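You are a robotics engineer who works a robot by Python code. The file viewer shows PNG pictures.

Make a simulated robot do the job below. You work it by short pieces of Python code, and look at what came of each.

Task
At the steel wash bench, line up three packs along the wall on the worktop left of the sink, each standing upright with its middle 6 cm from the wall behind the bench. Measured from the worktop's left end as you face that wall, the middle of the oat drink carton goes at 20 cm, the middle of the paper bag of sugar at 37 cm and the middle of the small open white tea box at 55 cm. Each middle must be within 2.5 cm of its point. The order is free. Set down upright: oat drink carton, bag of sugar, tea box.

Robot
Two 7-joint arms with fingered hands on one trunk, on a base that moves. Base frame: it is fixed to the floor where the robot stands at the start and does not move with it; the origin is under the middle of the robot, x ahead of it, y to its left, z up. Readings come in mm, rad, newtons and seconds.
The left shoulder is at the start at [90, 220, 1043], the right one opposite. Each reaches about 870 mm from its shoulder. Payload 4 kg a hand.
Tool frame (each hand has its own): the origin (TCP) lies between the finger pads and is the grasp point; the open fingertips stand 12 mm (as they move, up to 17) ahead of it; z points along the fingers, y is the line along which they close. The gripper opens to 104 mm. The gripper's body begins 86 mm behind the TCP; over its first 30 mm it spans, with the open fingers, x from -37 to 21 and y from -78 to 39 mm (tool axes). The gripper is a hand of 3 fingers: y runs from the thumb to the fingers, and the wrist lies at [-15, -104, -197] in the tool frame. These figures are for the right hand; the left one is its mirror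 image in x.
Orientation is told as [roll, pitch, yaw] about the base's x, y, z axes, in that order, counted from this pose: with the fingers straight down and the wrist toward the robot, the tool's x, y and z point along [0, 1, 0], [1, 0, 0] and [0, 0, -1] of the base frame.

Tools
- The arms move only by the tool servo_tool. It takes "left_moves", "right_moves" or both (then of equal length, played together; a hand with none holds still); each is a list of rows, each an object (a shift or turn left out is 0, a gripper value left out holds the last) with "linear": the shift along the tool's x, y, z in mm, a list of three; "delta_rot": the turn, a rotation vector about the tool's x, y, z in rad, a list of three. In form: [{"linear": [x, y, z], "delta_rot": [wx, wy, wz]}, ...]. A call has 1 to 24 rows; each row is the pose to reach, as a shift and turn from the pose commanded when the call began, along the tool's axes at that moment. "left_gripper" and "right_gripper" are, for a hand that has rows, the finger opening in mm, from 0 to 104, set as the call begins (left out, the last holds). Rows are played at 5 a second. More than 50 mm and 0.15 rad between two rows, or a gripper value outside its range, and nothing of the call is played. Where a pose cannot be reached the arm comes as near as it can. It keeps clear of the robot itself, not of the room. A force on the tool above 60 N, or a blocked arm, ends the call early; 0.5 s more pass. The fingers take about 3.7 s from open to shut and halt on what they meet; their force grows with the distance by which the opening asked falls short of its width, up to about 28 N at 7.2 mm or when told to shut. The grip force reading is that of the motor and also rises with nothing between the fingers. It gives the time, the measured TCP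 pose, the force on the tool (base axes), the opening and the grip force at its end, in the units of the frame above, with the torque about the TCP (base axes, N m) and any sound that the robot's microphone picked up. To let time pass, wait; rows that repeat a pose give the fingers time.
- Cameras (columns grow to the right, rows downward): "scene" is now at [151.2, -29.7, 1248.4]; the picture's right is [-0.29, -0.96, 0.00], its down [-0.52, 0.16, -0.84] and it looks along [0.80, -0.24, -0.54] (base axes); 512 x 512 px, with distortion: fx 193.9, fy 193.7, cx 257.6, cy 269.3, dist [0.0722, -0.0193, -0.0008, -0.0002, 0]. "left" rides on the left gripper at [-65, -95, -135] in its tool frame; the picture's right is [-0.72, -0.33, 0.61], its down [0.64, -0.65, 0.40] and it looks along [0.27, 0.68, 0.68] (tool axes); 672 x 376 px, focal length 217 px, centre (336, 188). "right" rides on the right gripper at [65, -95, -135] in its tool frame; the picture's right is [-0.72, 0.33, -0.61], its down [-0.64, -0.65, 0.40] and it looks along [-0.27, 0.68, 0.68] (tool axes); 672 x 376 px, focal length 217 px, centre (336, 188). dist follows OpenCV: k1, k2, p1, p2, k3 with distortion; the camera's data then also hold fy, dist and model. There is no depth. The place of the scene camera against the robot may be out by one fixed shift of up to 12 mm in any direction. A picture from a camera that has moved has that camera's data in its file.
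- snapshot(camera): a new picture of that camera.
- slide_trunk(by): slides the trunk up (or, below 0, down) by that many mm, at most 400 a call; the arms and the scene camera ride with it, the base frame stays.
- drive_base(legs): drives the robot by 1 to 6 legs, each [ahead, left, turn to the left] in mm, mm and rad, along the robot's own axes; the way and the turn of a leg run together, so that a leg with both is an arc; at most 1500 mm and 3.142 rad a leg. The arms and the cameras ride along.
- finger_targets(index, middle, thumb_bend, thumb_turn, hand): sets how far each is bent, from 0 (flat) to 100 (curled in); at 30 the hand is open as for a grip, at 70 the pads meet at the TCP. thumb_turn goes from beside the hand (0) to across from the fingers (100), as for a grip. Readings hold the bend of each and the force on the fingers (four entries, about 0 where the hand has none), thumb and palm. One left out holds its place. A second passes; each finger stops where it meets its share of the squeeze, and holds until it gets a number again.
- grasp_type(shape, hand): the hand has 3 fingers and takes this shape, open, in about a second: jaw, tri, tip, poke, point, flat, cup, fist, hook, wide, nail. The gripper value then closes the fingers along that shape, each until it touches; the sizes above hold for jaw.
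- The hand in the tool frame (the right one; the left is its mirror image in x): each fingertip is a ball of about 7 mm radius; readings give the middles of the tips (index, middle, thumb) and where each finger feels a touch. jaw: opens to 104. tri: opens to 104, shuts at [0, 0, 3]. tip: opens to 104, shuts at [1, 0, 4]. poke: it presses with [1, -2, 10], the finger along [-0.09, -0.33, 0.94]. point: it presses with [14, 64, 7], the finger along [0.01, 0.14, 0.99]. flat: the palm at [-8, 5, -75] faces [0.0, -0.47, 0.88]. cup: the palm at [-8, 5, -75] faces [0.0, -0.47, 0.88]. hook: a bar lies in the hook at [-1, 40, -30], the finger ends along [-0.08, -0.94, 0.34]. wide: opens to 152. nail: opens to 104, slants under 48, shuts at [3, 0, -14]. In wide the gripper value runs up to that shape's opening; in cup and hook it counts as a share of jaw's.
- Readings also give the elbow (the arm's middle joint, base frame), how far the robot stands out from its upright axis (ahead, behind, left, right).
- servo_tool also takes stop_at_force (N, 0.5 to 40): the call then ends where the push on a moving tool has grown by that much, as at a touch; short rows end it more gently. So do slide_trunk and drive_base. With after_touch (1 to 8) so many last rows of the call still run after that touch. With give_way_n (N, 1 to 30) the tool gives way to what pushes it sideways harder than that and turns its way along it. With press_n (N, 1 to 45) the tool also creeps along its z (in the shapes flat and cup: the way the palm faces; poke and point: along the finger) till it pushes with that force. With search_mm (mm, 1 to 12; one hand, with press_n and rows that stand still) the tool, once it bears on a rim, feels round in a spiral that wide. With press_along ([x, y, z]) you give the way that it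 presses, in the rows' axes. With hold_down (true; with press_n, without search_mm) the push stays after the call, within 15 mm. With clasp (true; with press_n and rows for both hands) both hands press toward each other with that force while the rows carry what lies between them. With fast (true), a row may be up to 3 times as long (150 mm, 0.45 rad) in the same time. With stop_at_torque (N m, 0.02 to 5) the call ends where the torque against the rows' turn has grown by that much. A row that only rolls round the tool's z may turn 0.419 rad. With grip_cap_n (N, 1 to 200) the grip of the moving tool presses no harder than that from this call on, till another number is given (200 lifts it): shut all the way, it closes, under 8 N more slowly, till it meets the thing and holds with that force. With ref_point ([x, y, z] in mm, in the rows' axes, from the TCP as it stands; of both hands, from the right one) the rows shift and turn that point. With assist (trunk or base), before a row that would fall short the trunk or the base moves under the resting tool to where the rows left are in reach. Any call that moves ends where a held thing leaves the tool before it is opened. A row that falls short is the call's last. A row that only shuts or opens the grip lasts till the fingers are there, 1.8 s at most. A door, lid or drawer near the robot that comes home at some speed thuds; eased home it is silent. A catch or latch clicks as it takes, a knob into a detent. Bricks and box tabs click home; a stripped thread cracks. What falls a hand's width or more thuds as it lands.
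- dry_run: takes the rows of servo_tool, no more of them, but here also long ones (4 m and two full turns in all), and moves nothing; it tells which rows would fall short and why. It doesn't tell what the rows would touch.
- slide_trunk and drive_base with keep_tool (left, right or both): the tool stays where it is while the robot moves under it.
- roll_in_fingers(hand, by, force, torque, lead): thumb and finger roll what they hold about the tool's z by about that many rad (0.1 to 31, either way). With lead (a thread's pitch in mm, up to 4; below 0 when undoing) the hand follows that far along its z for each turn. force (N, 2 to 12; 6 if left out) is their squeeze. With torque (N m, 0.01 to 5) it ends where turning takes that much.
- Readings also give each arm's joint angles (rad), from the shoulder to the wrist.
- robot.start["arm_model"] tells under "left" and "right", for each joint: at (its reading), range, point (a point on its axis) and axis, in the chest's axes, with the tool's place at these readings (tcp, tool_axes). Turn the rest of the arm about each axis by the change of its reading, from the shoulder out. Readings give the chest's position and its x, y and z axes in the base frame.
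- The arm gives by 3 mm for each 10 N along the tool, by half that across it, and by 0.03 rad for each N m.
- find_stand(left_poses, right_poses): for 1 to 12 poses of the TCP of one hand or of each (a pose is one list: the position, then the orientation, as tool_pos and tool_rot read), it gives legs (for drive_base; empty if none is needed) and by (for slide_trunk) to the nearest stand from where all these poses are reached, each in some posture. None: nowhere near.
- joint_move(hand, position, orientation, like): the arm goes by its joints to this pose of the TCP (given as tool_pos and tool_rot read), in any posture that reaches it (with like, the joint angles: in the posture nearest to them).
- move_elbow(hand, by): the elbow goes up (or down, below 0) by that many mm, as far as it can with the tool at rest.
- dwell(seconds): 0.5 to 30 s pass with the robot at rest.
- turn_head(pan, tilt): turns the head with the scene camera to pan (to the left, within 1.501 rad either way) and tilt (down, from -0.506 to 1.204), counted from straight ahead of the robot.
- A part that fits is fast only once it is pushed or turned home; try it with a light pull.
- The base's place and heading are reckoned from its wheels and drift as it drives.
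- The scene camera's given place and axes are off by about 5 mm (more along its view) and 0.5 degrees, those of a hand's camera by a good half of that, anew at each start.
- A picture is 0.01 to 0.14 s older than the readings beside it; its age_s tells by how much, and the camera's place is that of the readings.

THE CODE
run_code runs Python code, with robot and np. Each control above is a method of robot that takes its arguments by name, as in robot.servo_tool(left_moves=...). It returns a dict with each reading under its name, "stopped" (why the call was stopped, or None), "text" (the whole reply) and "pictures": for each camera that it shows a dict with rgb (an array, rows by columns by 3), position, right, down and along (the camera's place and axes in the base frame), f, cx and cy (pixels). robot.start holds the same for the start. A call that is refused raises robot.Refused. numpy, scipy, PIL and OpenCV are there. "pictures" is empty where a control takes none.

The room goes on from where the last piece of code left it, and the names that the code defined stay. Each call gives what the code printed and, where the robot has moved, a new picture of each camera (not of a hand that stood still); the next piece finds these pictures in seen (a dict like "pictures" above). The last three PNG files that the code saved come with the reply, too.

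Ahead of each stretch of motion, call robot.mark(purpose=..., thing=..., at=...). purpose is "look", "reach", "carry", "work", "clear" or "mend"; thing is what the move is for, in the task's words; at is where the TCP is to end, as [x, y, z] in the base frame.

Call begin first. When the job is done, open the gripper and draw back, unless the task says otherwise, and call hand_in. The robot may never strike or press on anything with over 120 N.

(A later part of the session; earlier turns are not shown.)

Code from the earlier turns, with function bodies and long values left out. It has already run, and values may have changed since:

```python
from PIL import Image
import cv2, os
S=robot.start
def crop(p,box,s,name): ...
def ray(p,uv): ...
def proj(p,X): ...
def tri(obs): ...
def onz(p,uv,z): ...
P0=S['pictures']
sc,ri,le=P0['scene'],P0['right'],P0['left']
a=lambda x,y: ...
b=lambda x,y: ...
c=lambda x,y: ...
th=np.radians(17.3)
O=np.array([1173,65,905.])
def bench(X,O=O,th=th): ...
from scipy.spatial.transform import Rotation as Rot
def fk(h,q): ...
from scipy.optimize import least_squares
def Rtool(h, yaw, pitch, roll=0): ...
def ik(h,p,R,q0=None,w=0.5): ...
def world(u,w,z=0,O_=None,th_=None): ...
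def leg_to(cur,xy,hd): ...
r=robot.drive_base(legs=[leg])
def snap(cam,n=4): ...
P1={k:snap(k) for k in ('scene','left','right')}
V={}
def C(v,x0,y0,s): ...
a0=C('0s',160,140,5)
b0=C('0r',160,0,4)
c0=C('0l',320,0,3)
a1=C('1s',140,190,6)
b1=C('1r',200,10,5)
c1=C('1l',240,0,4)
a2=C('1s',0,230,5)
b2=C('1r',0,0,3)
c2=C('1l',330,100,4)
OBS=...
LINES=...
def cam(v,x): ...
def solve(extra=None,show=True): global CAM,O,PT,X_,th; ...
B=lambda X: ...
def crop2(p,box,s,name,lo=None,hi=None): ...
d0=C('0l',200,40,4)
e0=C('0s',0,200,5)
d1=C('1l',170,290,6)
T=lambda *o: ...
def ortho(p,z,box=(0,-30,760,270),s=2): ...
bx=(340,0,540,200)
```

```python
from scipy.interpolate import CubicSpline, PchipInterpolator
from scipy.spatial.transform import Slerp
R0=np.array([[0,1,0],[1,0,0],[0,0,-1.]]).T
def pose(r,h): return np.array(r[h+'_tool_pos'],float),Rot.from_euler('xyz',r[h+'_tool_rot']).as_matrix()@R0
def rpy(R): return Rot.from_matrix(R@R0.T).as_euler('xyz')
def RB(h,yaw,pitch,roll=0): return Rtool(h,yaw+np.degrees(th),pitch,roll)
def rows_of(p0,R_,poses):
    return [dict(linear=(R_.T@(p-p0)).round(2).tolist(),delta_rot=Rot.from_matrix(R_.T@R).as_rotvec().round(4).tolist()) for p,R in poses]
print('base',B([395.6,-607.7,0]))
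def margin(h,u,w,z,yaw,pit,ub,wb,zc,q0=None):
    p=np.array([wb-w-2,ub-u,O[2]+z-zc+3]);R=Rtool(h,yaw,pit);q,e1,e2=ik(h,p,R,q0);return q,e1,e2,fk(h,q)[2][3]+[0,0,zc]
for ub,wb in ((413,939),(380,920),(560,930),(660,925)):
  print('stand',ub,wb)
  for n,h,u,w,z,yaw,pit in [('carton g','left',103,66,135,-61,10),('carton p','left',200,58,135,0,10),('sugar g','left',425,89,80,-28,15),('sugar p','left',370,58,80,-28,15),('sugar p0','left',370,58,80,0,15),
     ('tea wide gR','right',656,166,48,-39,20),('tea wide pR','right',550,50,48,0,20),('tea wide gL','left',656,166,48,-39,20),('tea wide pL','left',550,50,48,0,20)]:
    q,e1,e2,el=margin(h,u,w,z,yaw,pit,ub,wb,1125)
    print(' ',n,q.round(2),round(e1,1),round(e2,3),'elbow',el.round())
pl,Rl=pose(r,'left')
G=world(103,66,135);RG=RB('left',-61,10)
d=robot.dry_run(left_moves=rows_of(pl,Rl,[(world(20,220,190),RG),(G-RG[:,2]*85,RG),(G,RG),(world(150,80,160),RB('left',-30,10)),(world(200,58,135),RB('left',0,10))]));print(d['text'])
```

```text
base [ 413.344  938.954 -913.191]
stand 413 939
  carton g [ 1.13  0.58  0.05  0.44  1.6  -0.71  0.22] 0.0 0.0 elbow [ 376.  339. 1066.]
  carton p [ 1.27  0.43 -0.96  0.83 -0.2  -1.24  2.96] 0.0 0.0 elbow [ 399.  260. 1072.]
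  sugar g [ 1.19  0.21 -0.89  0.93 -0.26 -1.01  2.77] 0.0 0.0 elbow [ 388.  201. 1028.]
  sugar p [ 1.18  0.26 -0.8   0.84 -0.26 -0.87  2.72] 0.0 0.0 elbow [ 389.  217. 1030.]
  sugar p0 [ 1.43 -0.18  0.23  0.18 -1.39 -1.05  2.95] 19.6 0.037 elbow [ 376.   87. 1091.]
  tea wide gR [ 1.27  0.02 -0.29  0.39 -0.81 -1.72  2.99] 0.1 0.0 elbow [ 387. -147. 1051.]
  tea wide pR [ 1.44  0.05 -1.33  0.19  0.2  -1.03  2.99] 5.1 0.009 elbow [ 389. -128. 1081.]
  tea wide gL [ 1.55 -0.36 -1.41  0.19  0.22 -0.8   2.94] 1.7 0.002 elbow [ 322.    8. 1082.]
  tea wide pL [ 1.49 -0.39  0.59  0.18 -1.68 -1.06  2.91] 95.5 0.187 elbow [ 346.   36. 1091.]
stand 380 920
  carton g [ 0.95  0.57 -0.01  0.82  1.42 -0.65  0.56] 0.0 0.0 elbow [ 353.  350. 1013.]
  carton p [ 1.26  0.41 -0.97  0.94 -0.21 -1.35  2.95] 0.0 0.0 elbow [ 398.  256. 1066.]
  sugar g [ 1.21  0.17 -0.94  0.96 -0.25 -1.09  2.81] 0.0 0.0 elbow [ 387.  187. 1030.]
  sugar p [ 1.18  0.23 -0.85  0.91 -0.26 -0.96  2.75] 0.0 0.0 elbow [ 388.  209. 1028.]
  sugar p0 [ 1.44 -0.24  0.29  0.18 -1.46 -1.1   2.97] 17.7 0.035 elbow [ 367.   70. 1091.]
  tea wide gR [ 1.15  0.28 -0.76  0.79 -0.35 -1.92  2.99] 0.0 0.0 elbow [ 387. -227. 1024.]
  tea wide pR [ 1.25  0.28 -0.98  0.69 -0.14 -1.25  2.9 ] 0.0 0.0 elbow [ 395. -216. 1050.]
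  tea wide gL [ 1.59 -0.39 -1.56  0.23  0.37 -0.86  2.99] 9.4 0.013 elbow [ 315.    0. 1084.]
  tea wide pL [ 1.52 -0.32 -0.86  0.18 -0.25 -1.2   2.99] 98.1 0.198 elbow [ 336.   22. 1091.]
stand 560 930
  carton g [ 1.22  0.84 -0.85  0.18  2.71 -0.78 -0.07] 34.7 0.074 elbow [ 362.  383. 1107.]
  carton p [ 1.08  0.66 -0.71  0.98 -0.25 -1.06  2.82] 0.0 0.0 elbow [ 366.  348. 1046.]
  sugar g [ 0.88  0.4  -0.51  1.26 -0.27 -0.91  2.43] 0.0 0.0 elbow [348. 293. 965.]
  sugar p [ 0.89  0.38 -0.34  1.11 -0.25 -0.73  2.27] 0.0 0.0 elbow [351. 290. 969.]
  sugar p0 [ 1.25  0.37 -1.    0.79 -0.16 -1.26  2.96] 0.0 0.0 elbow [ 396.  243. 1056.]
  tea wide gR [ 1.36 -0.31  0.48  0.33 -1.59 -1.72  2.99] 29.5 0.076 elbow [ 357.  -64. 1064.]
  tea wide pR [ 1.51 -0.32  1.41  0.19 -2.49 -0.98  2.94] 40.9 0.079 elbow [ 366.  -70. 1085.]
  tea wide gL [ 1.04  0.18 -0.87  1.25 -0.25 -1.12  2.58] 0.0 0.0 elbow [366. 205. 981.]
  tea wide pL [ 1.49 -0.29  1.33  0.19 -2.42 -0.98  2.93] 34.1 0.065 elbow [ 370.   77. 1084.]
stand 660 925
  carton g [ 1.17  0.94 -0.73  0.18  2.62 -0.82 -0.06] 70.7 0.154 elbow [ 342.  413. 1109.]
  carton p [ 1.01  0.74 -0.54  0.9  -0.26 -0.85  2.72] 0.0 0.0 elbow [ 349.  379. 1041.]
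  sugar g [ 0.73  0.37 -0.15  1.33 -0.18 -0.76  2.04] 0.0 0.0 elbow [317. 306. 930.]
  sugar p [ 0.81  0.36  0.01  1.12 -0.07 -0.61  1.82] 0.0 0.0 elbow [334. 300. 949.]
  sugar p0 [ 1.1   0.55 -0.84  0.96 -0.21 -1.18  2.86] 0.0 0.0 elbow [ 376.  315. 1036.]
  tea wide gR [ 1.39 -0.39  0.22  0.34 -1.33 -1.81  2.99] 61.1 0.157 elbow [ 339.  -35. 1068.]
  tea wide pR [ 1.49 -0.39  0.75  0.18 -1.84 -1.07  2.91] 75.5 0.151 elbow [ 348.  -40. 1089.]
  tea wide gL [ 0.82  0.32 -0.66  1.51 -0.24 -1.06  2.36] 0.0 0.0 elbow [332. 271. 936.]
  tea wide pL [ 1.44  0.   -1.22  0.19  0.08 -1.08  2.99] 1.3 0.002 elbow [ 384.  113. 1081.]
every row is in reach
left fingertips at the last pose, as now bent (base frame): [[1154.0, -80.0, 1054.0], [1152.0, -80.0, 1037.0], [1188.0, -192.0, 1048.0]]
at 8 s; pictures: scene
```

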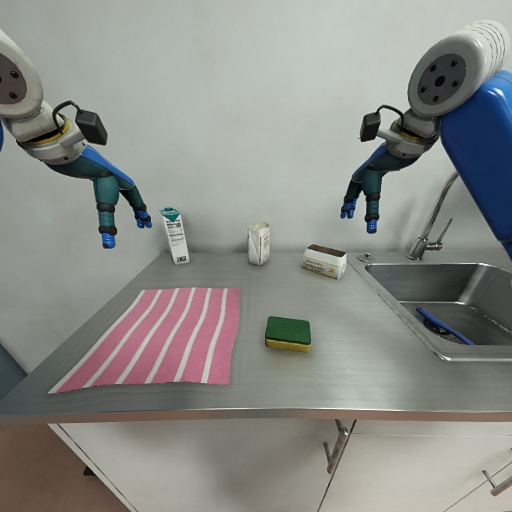

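```python
def path(way,n=None,vmax=42,wmax=.13,ease=(.25,.3)):
    P=np.array([w[0] for w in way]);Rs=Rot.from_matrix(np.array([w[1] for w in way]))
    seg=[max(np.linalg.norm(P[i+1]-P[i])/vmax,(Rs[i].inv()*Rs[i+1]).magnitude()/wmax,1e-3) for i in range(len(P)-1)]
    s=np.r_[0,np.cumsum(seg)]
    fp=PchipInterpolator(s,np.array([B(p) for p in P]));rv=(Rs[-1].inv()*Rs).as_rotvec();fr=PchipInterpolator(s,rv)
    ss=np.linspace(0,s[-1],400);PP=np.array([world(*q) for q in fp(ss)]);RR=Rs[-1]*Rot.from_rotvec(fr(ss))
    c=np.r_[0,np.cumsum(np.maximum(np.linalg.norm(np.diff(PP,axis=0),axis=1)/vmax,(RR[:-1].inv()*RR[1:]).magnitude()/wmax))]
    if n is None: n=int(np.ceil(c[-1]/(1-sum(ease)/2)))
    t=np.linspace(0,1,500);v=np.minimum(1,np.minimum((t+.01)/max(ease[0],1e-3),(1.01-t)/max(ease[1],1e-3)));x=np.r_[0,np.cumsum(v[1:])];x/=x[-1]
    si=np.interp(np.interp(np.arange(1,n+1)/n,t,x)*c[-1],c,ss)
    return [(world(*fp(k)),(Rs[-1]*Rot.from_rotvec(fr(k))).as_matrix()) for k in si]
CMD={}
def brief(r,h):
    p,R=pose(r,h);z=R[:,2]
    print('t',r['t'],'stopped',r['stopped'],'| tcp',B(p).round(1),'yaw %.1f pitch %.1f ytilt %.1f'%(np.degrees(np.arctan2(z[1],z[0])-th),-np.degrees(np.arcsin(z[2])),np.degrees(np.arcsin(R[2,1]))))
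    print('  F',r[h+'_wrist_force'],'M',r[h+'_moment'],'gap',r[h+'_finger_gap'],'grip',r[h+'_finger_force'],r[h+'_finger forces'],r[h+'_fingertips'])
    print('  q',r[h+'_joint angles'],'elbow',B(r[h+'_elbow']).round(),'chest',r['chest position'],r['robot x, y, heading'])
    for l in r['text'].split('\n'):
        if l.split(':')[0] not in S: print('  >',l)
def go(h,way,dry=False,n=None,vmax=42,wmax=.13,ease=(.25,.3),**kw):
    global r
    ps=path([CMD[h]]+way,n,vmax,wmax,ease);rows=rows_of(*CMD[h],ps)
    d=robot.dry_run(**{h+'_moves':rows})
    if dry or not d['text'].startswith('every row'):
        print(len(rows),'rows; NOT MOVED:',d['text']);return None
    r=robot.servo_tool(**{h+'_moves':rows},**kw)
    CMD[h]=ps[-1] if not r['stopped'] else pose(r,h)
    brief(r,h);return r
G=world(104,65,135);RG=RB('left',-61,10);PRE=G-RG[:,2]*80
robot.mark(purpose="reach",thing="oat drink carton",at=G.round().tolist())
r=robot.slide_trunk(by=80);brief(r,'left')
P2={k:snap(k) for k in ('scene','left','right')}
CMD['left']=pose(r,'left')
Rm=Slerp([0,1],Rot.from_matrix([CMD['left'][1],RG]))
go('left',[(world(60,270,220),Rm(.55).as_matrix()),(world(22,150,162),Rm(.92).as_matrix()),(PRE,RG)],ease=(.15,.2))
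```

```text
t 9.6 stopped None | tcp [178.6 421.5 307.6] yaw -179.9 pitch 89.8 ytilt -0.2
  F [-0.8, -0.5, 0.5] M [0.03, 0.04, -0.01] gap 103.8 grip 0.0 [0.0, 0.0, 0.1, 0.1, 0.0, 0.1] [[-5.7, 58.2, 3.2], [11.4, 59.2, 3.6], [-0.8, -58.9, 1.9]]
  q [1.422, 1.141, -0.377, 1.819, 1.351, -2.012, 0.82] elbow [-28. 628. 271.] chest [396.6, -606.6, 1103.8] [395.5, -607.6, 0.315]
t 13.7 stopped None | tcp [ 35.7 105.8 153.4] yaw -60.9 pitch 10.1 ytilt 0.0
  F [-0.1, -0.4, 0.3] M [-0.02, 0.0, 0.02] gap 103.8 grip 0.1 [0.0, 0.0, 0.0, 0.0, 0.0, 0.0] [[-5.7, 58.2, 3.2], [11.4, 59.2, 3.6], [-0.8, -58.9, 1.9]]
  q [1.012, 0.737, 0.033, 0.67, 1.599, -0.812, 0.396] elbow [ 25. 596. 122.] chest [396.6, -608.3, 1107.0] [395.5, -607.6, 0.315]
  > left joints allow a turn about the tool's z of: [0.349, -0.698]
at 14 s; pictures: scene, right, left
```

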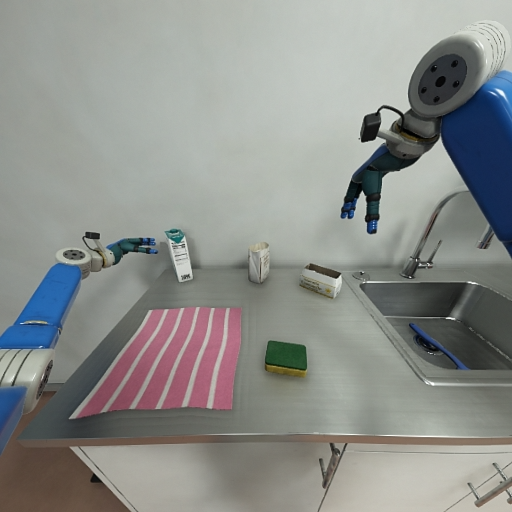

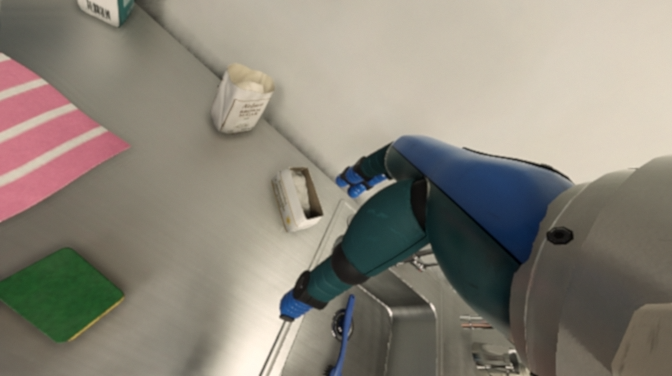

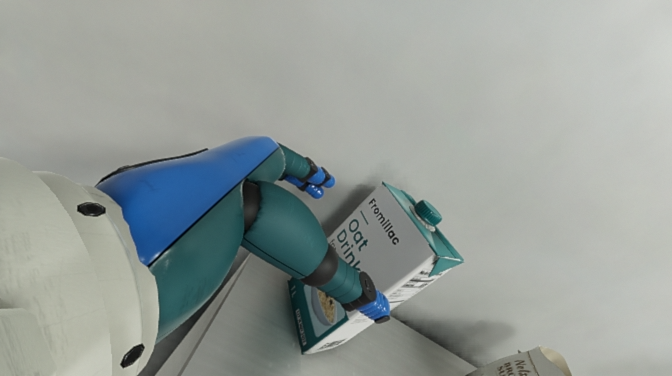

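```python
P3={k:snap(k) for k in ('scene','left','right')}
for k in P2: V['2'+k[0]]=(P2[k],k,1)
for k in P3: V['3'+k[0]]=(P3[k],k,1)
crop(P3['left'],(220,160,500,376),5,'a.png');crop2(P3['left'],(130,230,310,376),7,'b.png',40,170);crop(P3['right'],(0,0,360,250),4,'c.png')
c3=cam('3l',X_)
for n in ('cb1','cb2','cb3','ct1','ct2','ct3','ctri','ccap'): print(n,((proj(c3,PT[n])[0]-[220,160])*5).round())
print((proj(c3,O)[0]-[130,230])*7,B(CMD['left'][0]),B(c3['position']))
```

```text
cb1 [358. 619.]
cb2 [430. 978.]
cb3 [602. 935.]
ct1 [829. 114.]
ct2 [1112.  485.]
ct3 [1225.  504.]
ctri [1072.  596.]
ccap [1076.  252.]
[929.985  67.842] [ 35.093 103.196 148.892] [-24.158 246.118 239.664]
at 14 s; pictures: a.png, b.png, c.png
```

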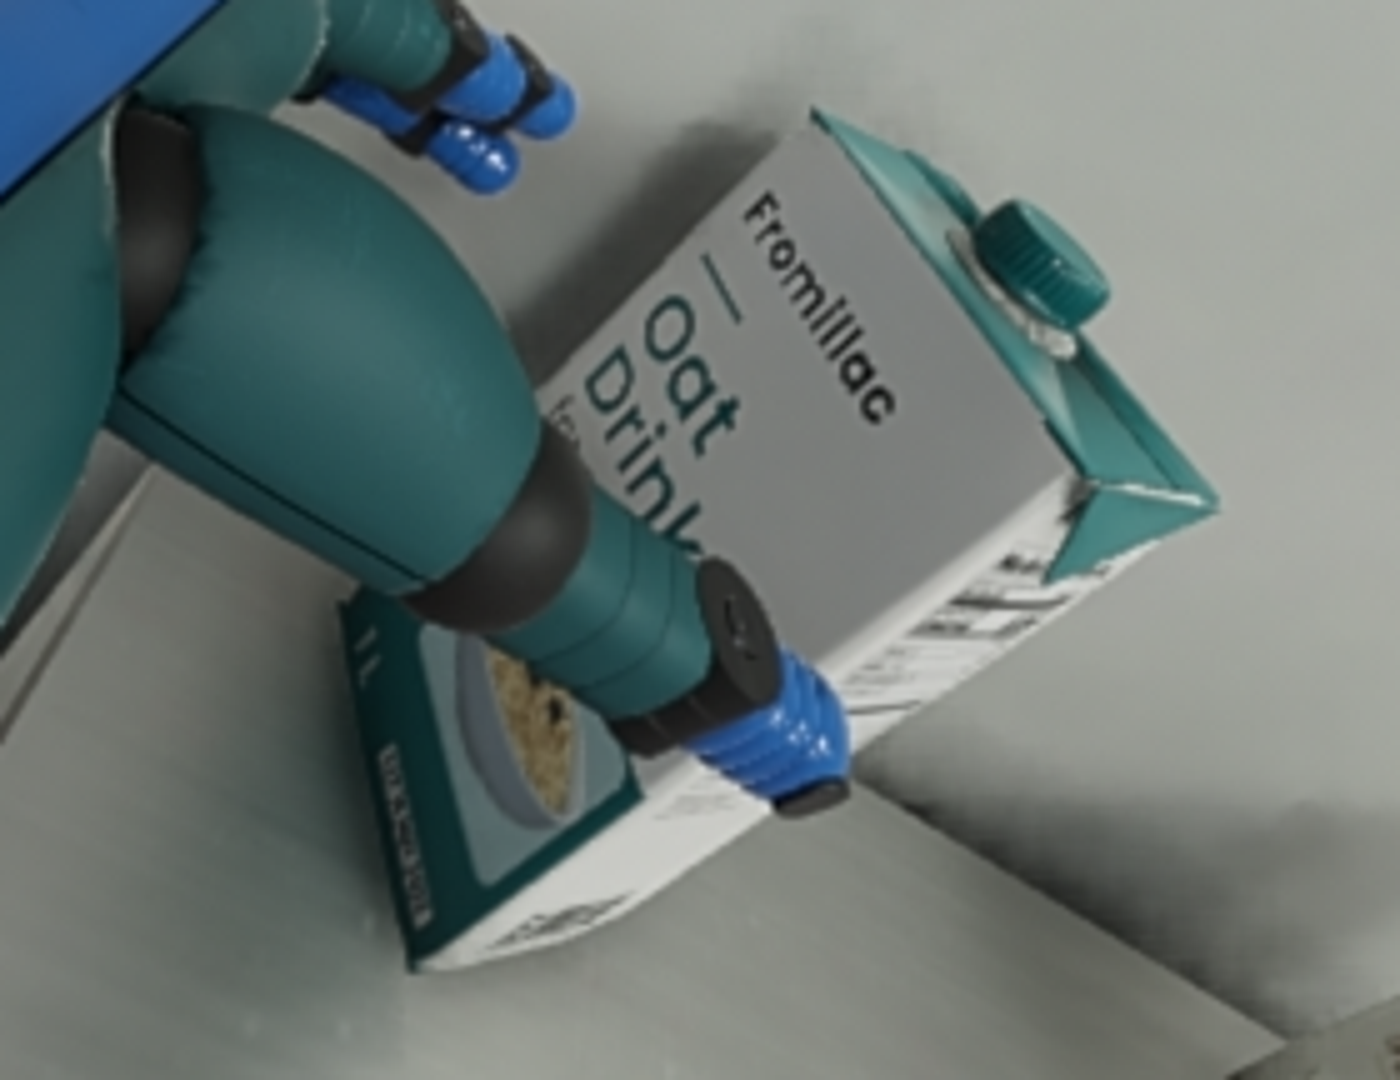

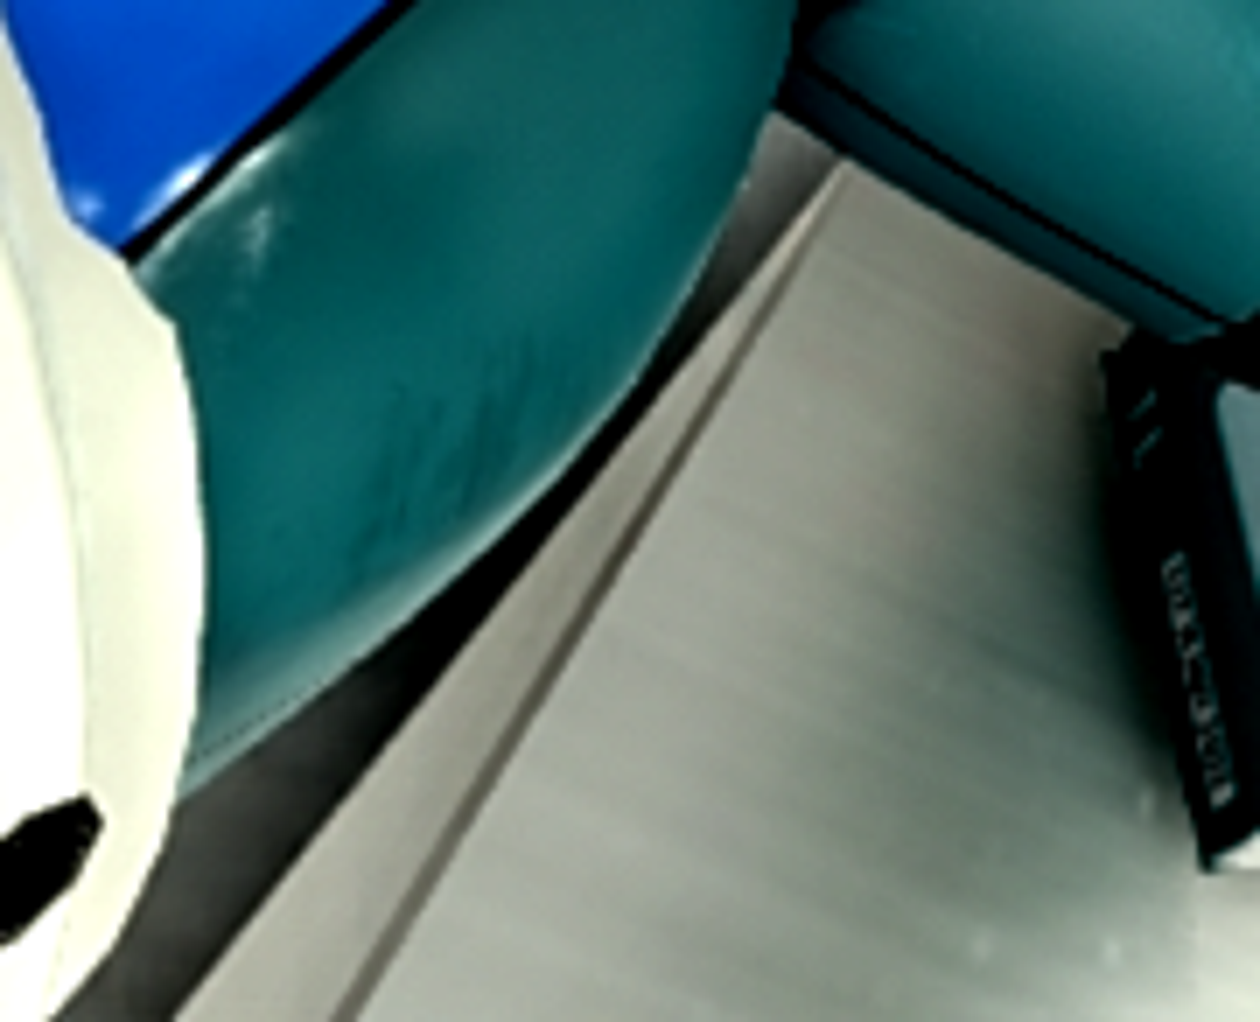

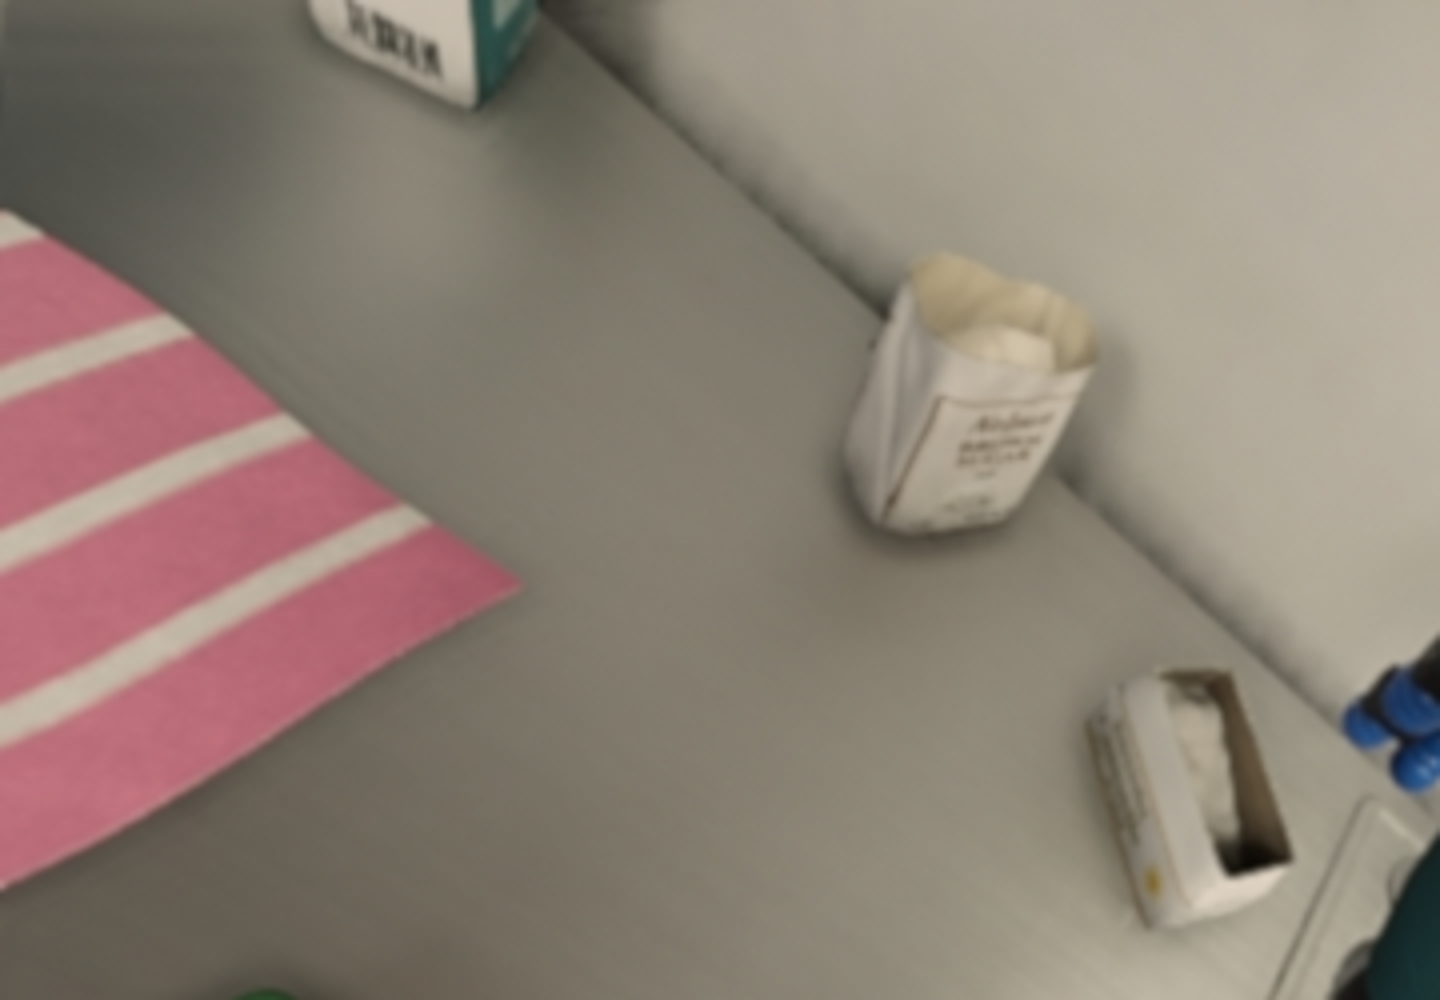

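```python
f3=C('3l',220,160,5);g3=C('3l',130,230,7);h3=C('3r',0,0,4)
for n,o in dict(cb1=[f3(337,603)],cb2=[f3(412,974)],cb3=[h3(476,108)],ct1=[f3(811,106)],ct2=[f3(1088,480)],ct3=[f3(1219,504)],ctri=[f3(1043,584)],ccap=[f3(1063,243)],
  kb3=[h3(27,224)],kb4=[h3(178,324)],).items():
    if n[0]!='k': OBS[n]+=o
OBS['kb6']+=[h3(522,583)];OBS['kb5']+=[h3(417,514)];OBS['kb4']+=[h3(297,423)];OBS['kb3']+=[h3(178,324)];OBS['kb2']+=[h3(27,224)]
OBS['slab']+=[h3(939,398)];OBS['tflow']+=[h3(1152,882)];OBS['ttBR']+=[h3(1293,860)];OBS['ttFR']+=[h3(1227,876)];OBS['tbFR']+=[h3(1149,929)];OBS['tbFL']+=[h3(1087,724)];OBS['ttBL']+=[h3(1229,671)];OBS['ttFL']+=[h3(1157,672)]
LINES['left']+=[g3(845,165),g3(640,520),g3(343,1020)]
LINES['back']+=[f3(860,783),f3(1050,898),f3(1285,1040),h3(545,14),h3(700,153),h3(880,317),h3(1060,480),h3(1330,722)]
solve()
pl,Rl=pose(r,'left')
for n in ('cb1','cb2','cb3','ct1','ct2','ct3','ctri','ccap'): print(n,(Rl.T@(PT[n]-pl)).round(1))
```

```text
rms 0.7204474055757429
[[ 0.004  0.003  0.003  4.222 -0.356 -5.447]
 [ 0.002 -0.    -0.004 -0.008  0.783  2.966]
 [-0.002 -0.001 -0.005 -1.093 -2.326  0.42 ]] [-10.275  -4.787   0.013] O [1163.601   76.794  909.893] 17.978291771657574 616.9167307876628
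sd [3.562 1.763 1.68  0.004 2.571]
kb0 [ 66.1 285.8   2. ] 0.5
kb1 [120.4 282.9   1.7] 0.5
kb2 [169.8 276.8   1.7] 0.4
kb3 [219.7 273.8   1.7] 0.4
kb4 [270.3 279.    1.8] 0.7
kb5 [321.2 280.8   1.8] 1.0
kb6 [365.9 279.    2.2] 0.6
kf0 [ 68.1 586.3   1.4] 0.8
kf1 [123.  577.6   1. ] 0.8
kf2 [174.9 573.6   1.4] 0.5
kf3 [225.3 575.3   1.7] 0.6
kf4 [274.3 573.7   1.9] 0.8
kf5 [323.4 576.3   1.2] 0.3
kf6 [368.3 579.9   1. ] 0.4
cb1 [63.1 35.7 -5.7] 2.0
cb2 [104.2 114.5  -0.6] 0.9
cb3 [149.3  88.2   0.5] 0.6
ct1 [ 59.9  40.7 189.5] 0.4
ct2 [102.8 117.6 189.4] 1.2
ct3 [151.5  89.5 189.2] 0.7
ctri [126.6 105.4 163.8] 1.0
ccap [104.8  66.7 204.3] 0.4
slab [433.1 138.3 121.1] 0.4
tbFL [587.7 144.6   0.9] 0.5
tbFR [690.  229.6   1.7] 0.3
ttFL [596.1 147.4  83.3] 0.4
ttFR [689.6 219.9  80. ] 0.3
ttBR [718.1 187.1  82.8] 0.8
ttBL [626.3 112.1  85.1] 0.5
tflow [669.1 220.9  30.7] 0.2
left [('0s', [-2.0, 620.0]), ('0r', [0.0, 618.0]), ('0l', [-1.0, 616.0]), ('0l', [-2.0, 440.0]), ('0r', [-0.0, 502.0]), ('1s', [1.0, -2.0]), ('1s', [1.0, 550.0]), ('1s', [-1.0, 365.0]), ('1s', [3.0, 175.0]), ('3l', [-0.0, 32.0]), ('3l', [1.0, 106.0]), ('3l', [1.0, 167.0])]
front [('0s', [-2.0, 620.0]), ('0r', [0.0, 618.0]), ('0l', [-1.0, 616.0]), ('0s', [824.0, 617.0]), ('1s', [391.0, 616.0]), ('1s', [519.0, 617.0]), ('1s', [203.0, 616.0])]
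back [('1l', [627.0, 2.0]), ('1l', [512.0, 1.0]), ('1l', [408.0, 2.0]), ('1l', [305.0, -1.0]), ('1l', [141.0, 2.0]), ('1r', [249.0, 1.0]), ('1r', [320.0, 1.0]), ('1r', [461.0, 0.0]), ('1r', [671.0, -8.0]), ('1r', [180.0, -1.0]), ('1r', [320.0, 0.0]), ('1s', [3.0, -7.0]), ('1s', [359.0, -6.0]), ('1s', [145.0, -6.0]), ('0l', [0.0, 10.0]), ('3l', [262.0, -1.0]), ('3l', [355.0, -0.0]), ('3l', [485.0, 1.0]), ('3r', [99.0, 0.0]), ('3r', [196.0, -1.0]), ('3r', [324.0, 0.0]), ('3r', [469.0, 0.0]), ('3r', [727.0, -2.0])]
cb1 [149.9  51.   84.4]
cb2 [145.2 -37.9  81.3]
cb3 [135.  -36.7 132.5]
ct1 [-41.4  48.2  44.9]
ct2 [-41.3 -39.9  45.2]
ct3 [-50.9 -38.8 100.5]
ctri [-20.8 -40.7  76. ]
ccap [-60.6   3.7  68.5]
at 14 s; pictures: none, as the robot has not moved
```

```python
CMD['left']=pose(r,'left');pl,Rl=CMD['left']
G=pl+Rl@[0,4,79.5];print(B(G))
robot.mark(purpose="reach",thing="oat drink carton",at=G.round().tolist())
go('left',[(pl+Rl@[0,4,30],Rl),(G,Rl)],n=7)
def grip(h,val,n=1,**kw):
    global r
    r=robot.servo_tool(**{h+'_moves':[{'linear':[0,0,0]}]*n,h+'_gripper':val},**kw);brief(r,h);return r
if np.linalg.norm(r['left_wrist_force'])<2.5 and not r['stopped']:
    grip('left',70,2)
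```

```text
[104.748  66.374 142.725]
t 15.5 stopped None | tcp [105.7  65.1 143.7] yaw -61.1 pitch 10.1 ytilt 0.0
  F [0.1, 1.8, 0.0] M [0.0, 0.01, 0.02] gap 103.7 grip 0.0 [1.8, 0.0, 0.1, 0.0, 0.1, 0.1] [[-5.4, 59.7, 1.8], [11.4, 59.2, 3.6], [-0.8, -58.9, 1.9]]
  q [1.164, 0.604, 0.023, 0.452, 1.574, -0.719, 0.278] elbow [ 73. 562. 148.] chest [396.9, -608.2, 1107.0] [395.5, -607.6, 0.315]
  > left_touch: [[-8.4, 41.6, -25.0], -, -]
  > left joints allow a turn about the tool's z of: [0.0, -0.524]
t 16.6 stopped None | tcp [104.8  66.1 142.3] yaw -61.3 pitch 10.1 ytilt -0.3
  F [-1.6, -1.3, 0.2] M [-0.05, 0.04, -0.02] gap 87.4 grip 27.8 [24.4, 6.9, 0.0, 0.0, 32.4, 0.0] [[-6.3, 50.7, 5.2], [11.0, 48.2, 4.1], [-0.4, -50.3, 2.7]]
  q [1.164, 0.604, 0.021, 0.454, 1.574, -0.723, 0.281] elbow [ 73. 562. 148.] chest [396.6, -608.6, 1107.0] [395.5, -607.7, 0.315]
  > left_mean force: [-0.76, 0.78, 0.41]
  > left_touch: [[-7.7, 43.4, -25.2], [10.8, 43.5, 4.2], [-0.8, -45.2, -9.4]]
  > right_mean force: [0.0, -0.09, 0.01]
  > left joints allow a turn about the tool's z of: [0.0, -0.524]
at 17 s; pictures: scene, left
```

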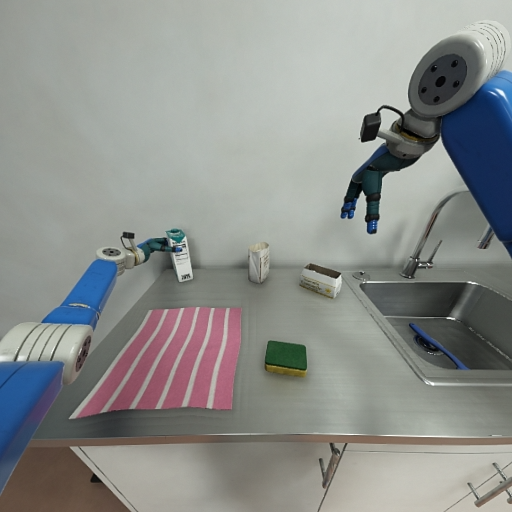

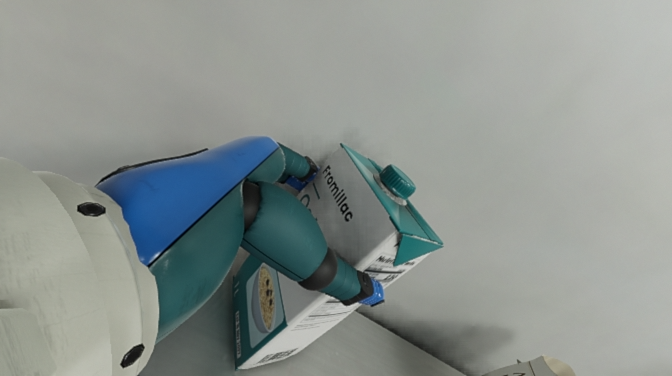

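```python
V['4l']=(snap('left'),'left',1);pg,Rg=pose(r,'left');PG=CMD['left']
robot.mark(purpose="carry",thing="oat drink carton",at=world(200,55,142).round().tolist())
b_=B(PG[0])
go('left',[(world(b_[0]+1,b_[1]+4,b_[2]+18),PG[1])],n=4)
V['5l']=(snap('left'),'left',1)
crop(V['4l'][0],(210,120,470,376),4,'a.png');crop(V['5l'][0],(210,120,470,376),4,'b.png')
c4=cam('4l',X_)
for n in ('cb1','cb2','cb3','ct1','ct2','ct3','ctri','ccap'): print(n,((proj(c4,PT[n])[0]-[210,120])*4).round())
```

```text
t 18.8 stopped None | tcp [104.1  69.8 161.1] yaw -61.2 pitch 10.0 ytilt 0.0
  F [0.1, -0.1, -8.8] M [0.03, -0.02, 0.0] gap 86.7 grip 28.6 [23.2, 6.7, 0.0, 0.0, 30.1, 0.0] [[-5.1, 48.9, 4.6], [11.7, 47.9, 4.3], [-0.4, -50.3, 2.7]]
  q [1.119, 0.63, -0.012, 0.592, 1.524, -0.721, 0.421] elbow [ 62. 573. 137.] chest [397.1, -605.4, 1104.8] [395.5, -607.6, 0.315]
  > left_touch: [[-7.3, 42.4, -25.2], [12.0, 43.5, 4.2], [0.5, -45.2, -7.3]]
  > left joints allow a turn about the tool's z of: [0.175, -0.524]
cb1 [ 97. 629.]
cb2 [  98. 1009.]
cb3 [314. 951.]
ct1 [498.  92.]
ct2 [728. 460.]
ct3 [918. 508.]
ctri [712. 594.]
ccap [749. 224.]
at 19 s; pictures: scene, left, a.png, b.png
```

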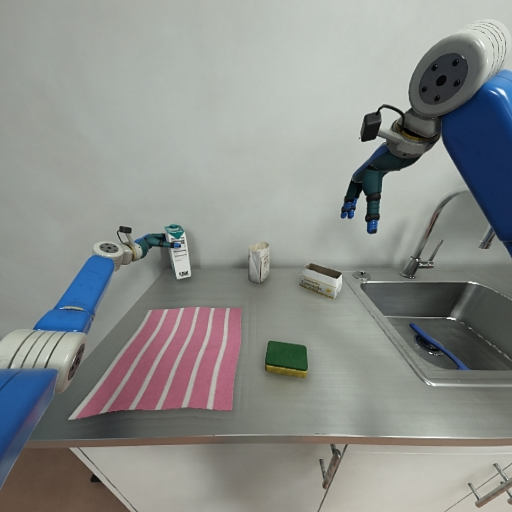

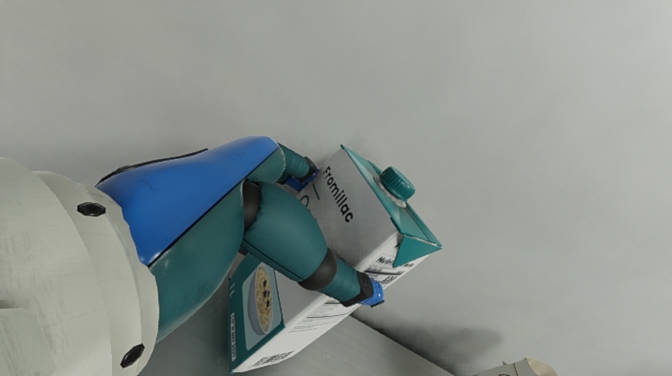

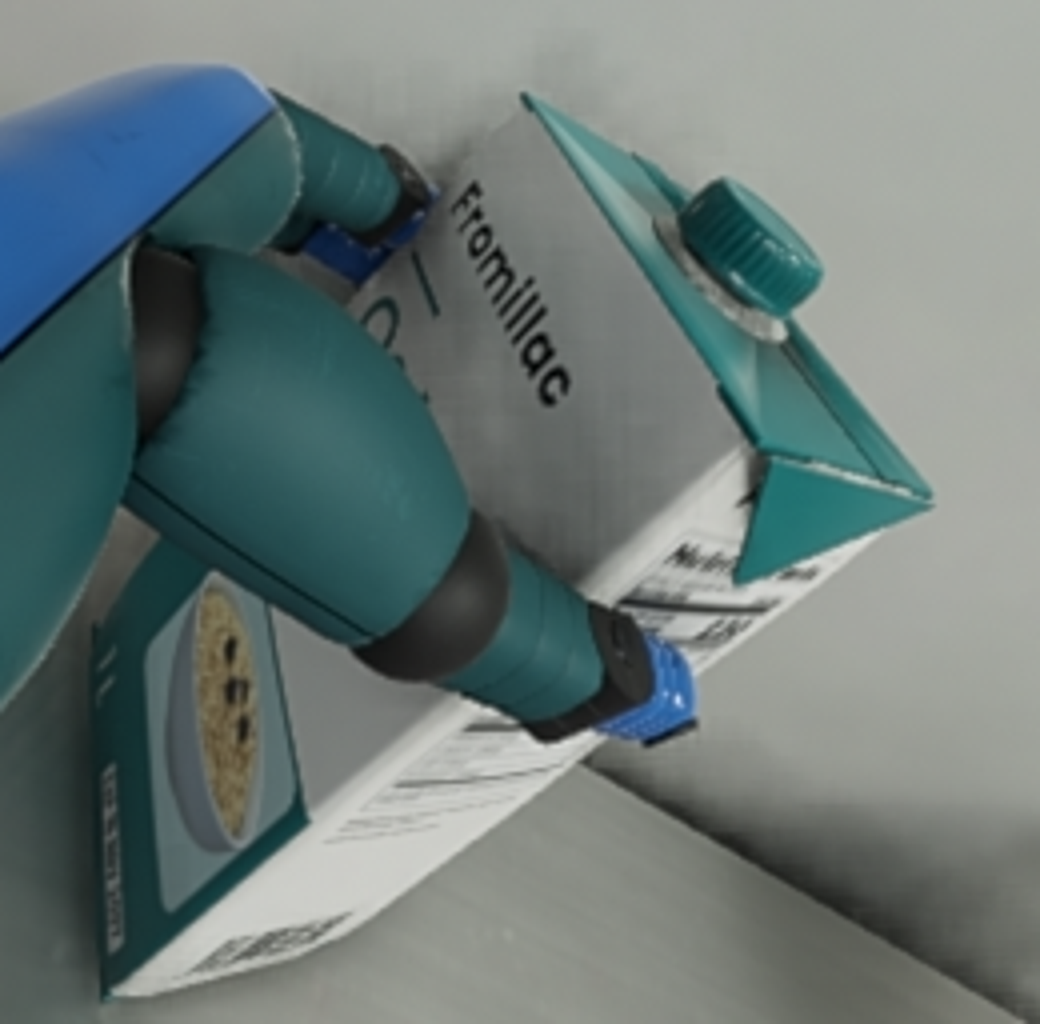

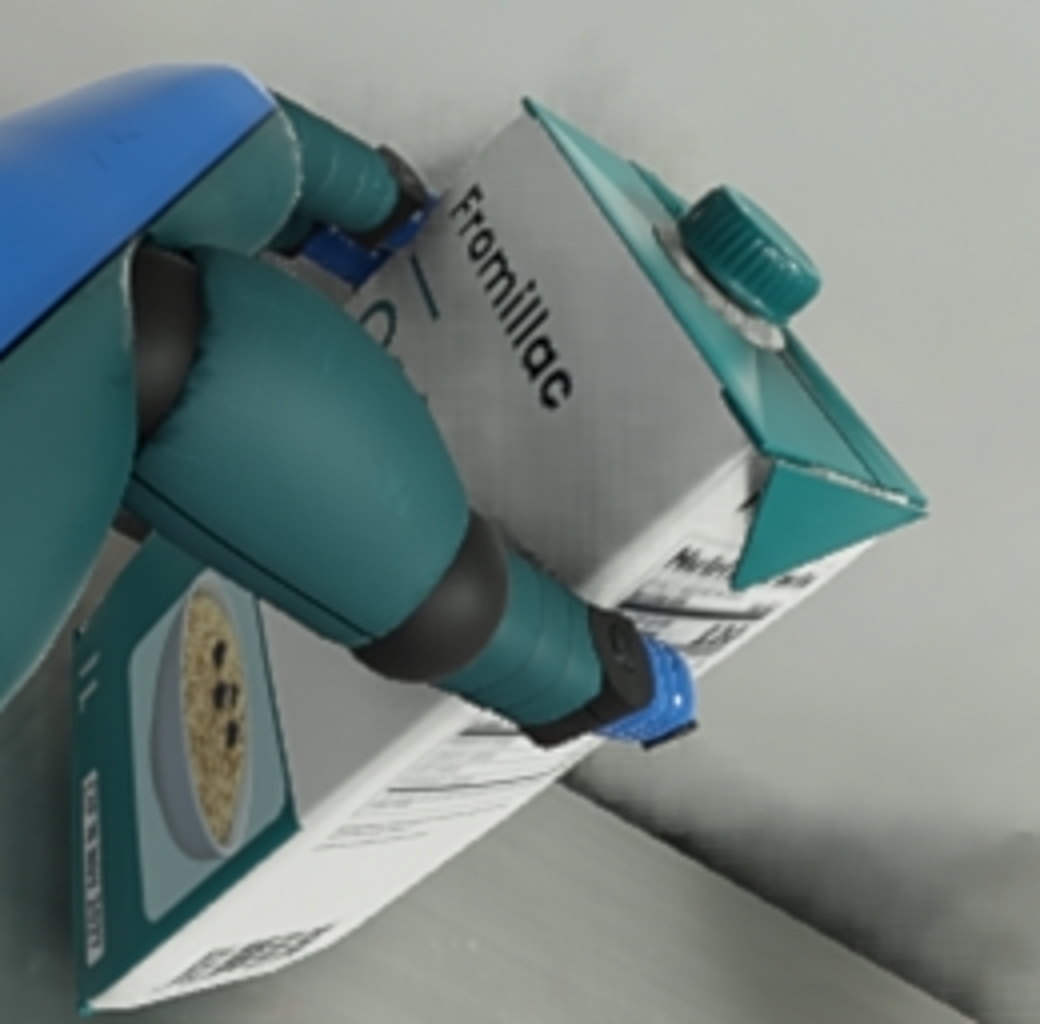

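```python
PT['cb1']=onz(CAM['3l'],f3(337,603)[1],O[2]+0);print(B(PT['cb1']))
def snapto(v,uv,X):
    o,d=ray(CAM[v],uv);return o+d*((X-o)@d)
nm=['cb1','cb2','ct1','ct2','ct3','ctri','ccap']
M=np.array([snapto('3l',[o for o in OBS[n] if o[0]=='3l'][0][1],PT[n]) for n in nm])
Cc=world(105.9,64.5,95)
def fitpose(M,Cc,obs):
    def f(x):
        Q=Rot.from_rotvec(x[3:]).apply(M-Cc)+Cc+x[:3]
        return np.concatenate([(proj(cam(v,X_),Q[i])[0]-uv) for i,(v,uv) in obs])
    s=least_squares(f,np.zeros(6),x_scale=[1,1,1,.01,.01,.01]);Rr=Rot.from_rotvec(s.x[3:]).as_matrix()
    up=Rr[:,2];print('centre',B(Cc+s.x[:3]).round(1),'up',(B(O+up)).round(3),'dyaw',np.degrees(s.x[5]).round(1),'res',np.abs(s.fun).max().round(1))
    return Cc+s.x[:3],Rr
f4=C('4l',210,120,4);f5=C('5l',210,120,4)
fitpose(M,Cc,list(enumerate([f4(92,624),f4(105,1000),f4(521,92),f4(760,452),f4(934,500),f4(735,585),f4(772,228)])))
c5,R5=fitpose(M,Cc,list(enumerate([f5(73,630),f5(84,1015),f5(524,97),f5(765,458),f5(928,511),f5(734,591),f5(772,238)])))
pl,Rl=pose(r,'left');cin=Rl.T@(c5-pl);Rin=Rl.T@R5;print(cin)
Rt=Rot.from_rotvec([0,0,np.radians(60.7)]).as_matrix()@Rin.T;pt=world(200,55,95)-Rt@cin
print(B(pt),np.degrees(Rot.from_matrix(Rt@RB('left',0,10).T).as_rotvec()))
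Rm=Slerp([0,1],Rot.from_matrix([CMD['left'][1],Rt]))
go('left',[(world(150,76,165),Rm(.5).as_matrix()),(pt+[0,0,9],Rt)],dry=True,vmax=20,wmax=.11)
```

```text
[60.683 40.603  0.   ]
centre [108.   62.3  96.4] up [ 0.022 -0.015  1.   ] dyaw 0.4 res 1.0
centre [108.   67.7 111.1] up [ 0.044 -0.031  0.999] dyaw 0.6 res 1.1
[48.515 -0.052 13.008]
[200.118  62.04  144.733] [ 1.248 -2.798 -1.111]
14 rows; NOT MOVED: every row is in reach
left fingertips at the last pose, as now bent (base frame): [[1158.0, -84.0, 1068.0], [1155.0, -86.0, 1051.0], [1184.0, -179.0, 1063.0]]
at 19 s; pictures: scene
```

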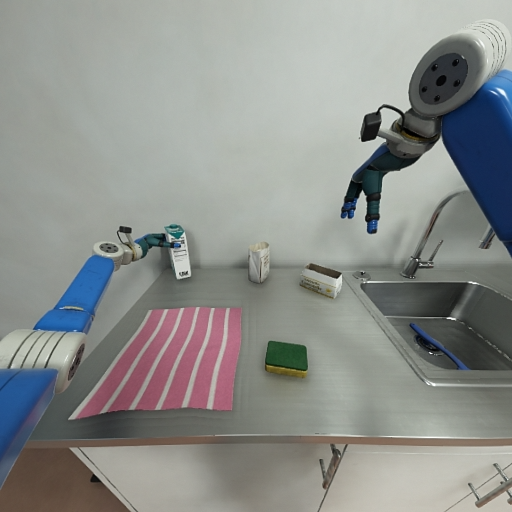

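```python
print('corner',T(d0(527,1053),d1(714,187)),[B(onz(CAM[v],uv,0))[1].round() for v,uv in [d0(935,570),d0(757,797),d0(665,922),e0(1022,705),e0(615,911),e0(55,1195),d1(762,191),d1(900,98)]])
robot.mark(purpose="carry",thing="oat drink carton",at=pt.round().tolist())
go('left',[(world(150,76,165),Rm(.5).as_matrix()),(pt+[0,0,9],Rt)],vmax=20,wmax=.11)
if not r['stopped'] and r['left_wrist_force'][2]<-7:
    go('left',[(pt+[0,0,-6],Rt)],n=5,ease=(.01,.01),stop_at_force=6)
V['6l']=(snap('left'),'left',1);crop(V['6l'][0],(210,120,470,376),4,'a.png')
```

```text
corner (array([-993. ,  -14.6, -842.2]), [array([0.1, 0. ]), array([-0. , -0.1])]) [np.float64(-3.0), np.float64(-7.0), np.float64(-2.0), np.float64(3.0), np.float64(-2.0), np.float64(-2.0), np.float64(-6.0), np.float64(-2.0)]
t 20.6 stopped stopped in row 7 (left hand): the arm was blocked (forearm on something outside); the commanded pose is now the measured one | tcp [138.4  78.  166.8] yaw -40.0 pitch 9.0 ytilt 0.3
  F [-0.3, -0.5, -8.9] M [0.0, -0.01, 0.0] gap 86.5 grip 28.4 [24.2, 7.8, 0.0, 0.0, 32.2, 0.0] [[-4.6, 50.8, 3.7], [11.7, 47.9, 4.3], [1.4, -49.1, 2.6]]
  q [0.901, 0.583, -0.138, 1.169, 0.44, -0.581, 1.663] elbow [ 59. 599.  67.] chest [397.4, -604.7, 1104.9] [395.4, -607.7, 0.315]
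  > left_touch: [[-7.3, 42.8, -25.0], [12.0, 43.9, 3.5], [1.5, -45.5, -7.7]]
  > left joints allow a turn about the tool's z of: [1.222, -1.396]
  > the left forearm leant on something, up to 31 N
  > stops so far: 1
  > stopped in row 7 (left hand): the arm was blocked (forearm on something outside); the commanded pose is now the measured one
at 21 s; pictures: scene, left, a.png
```

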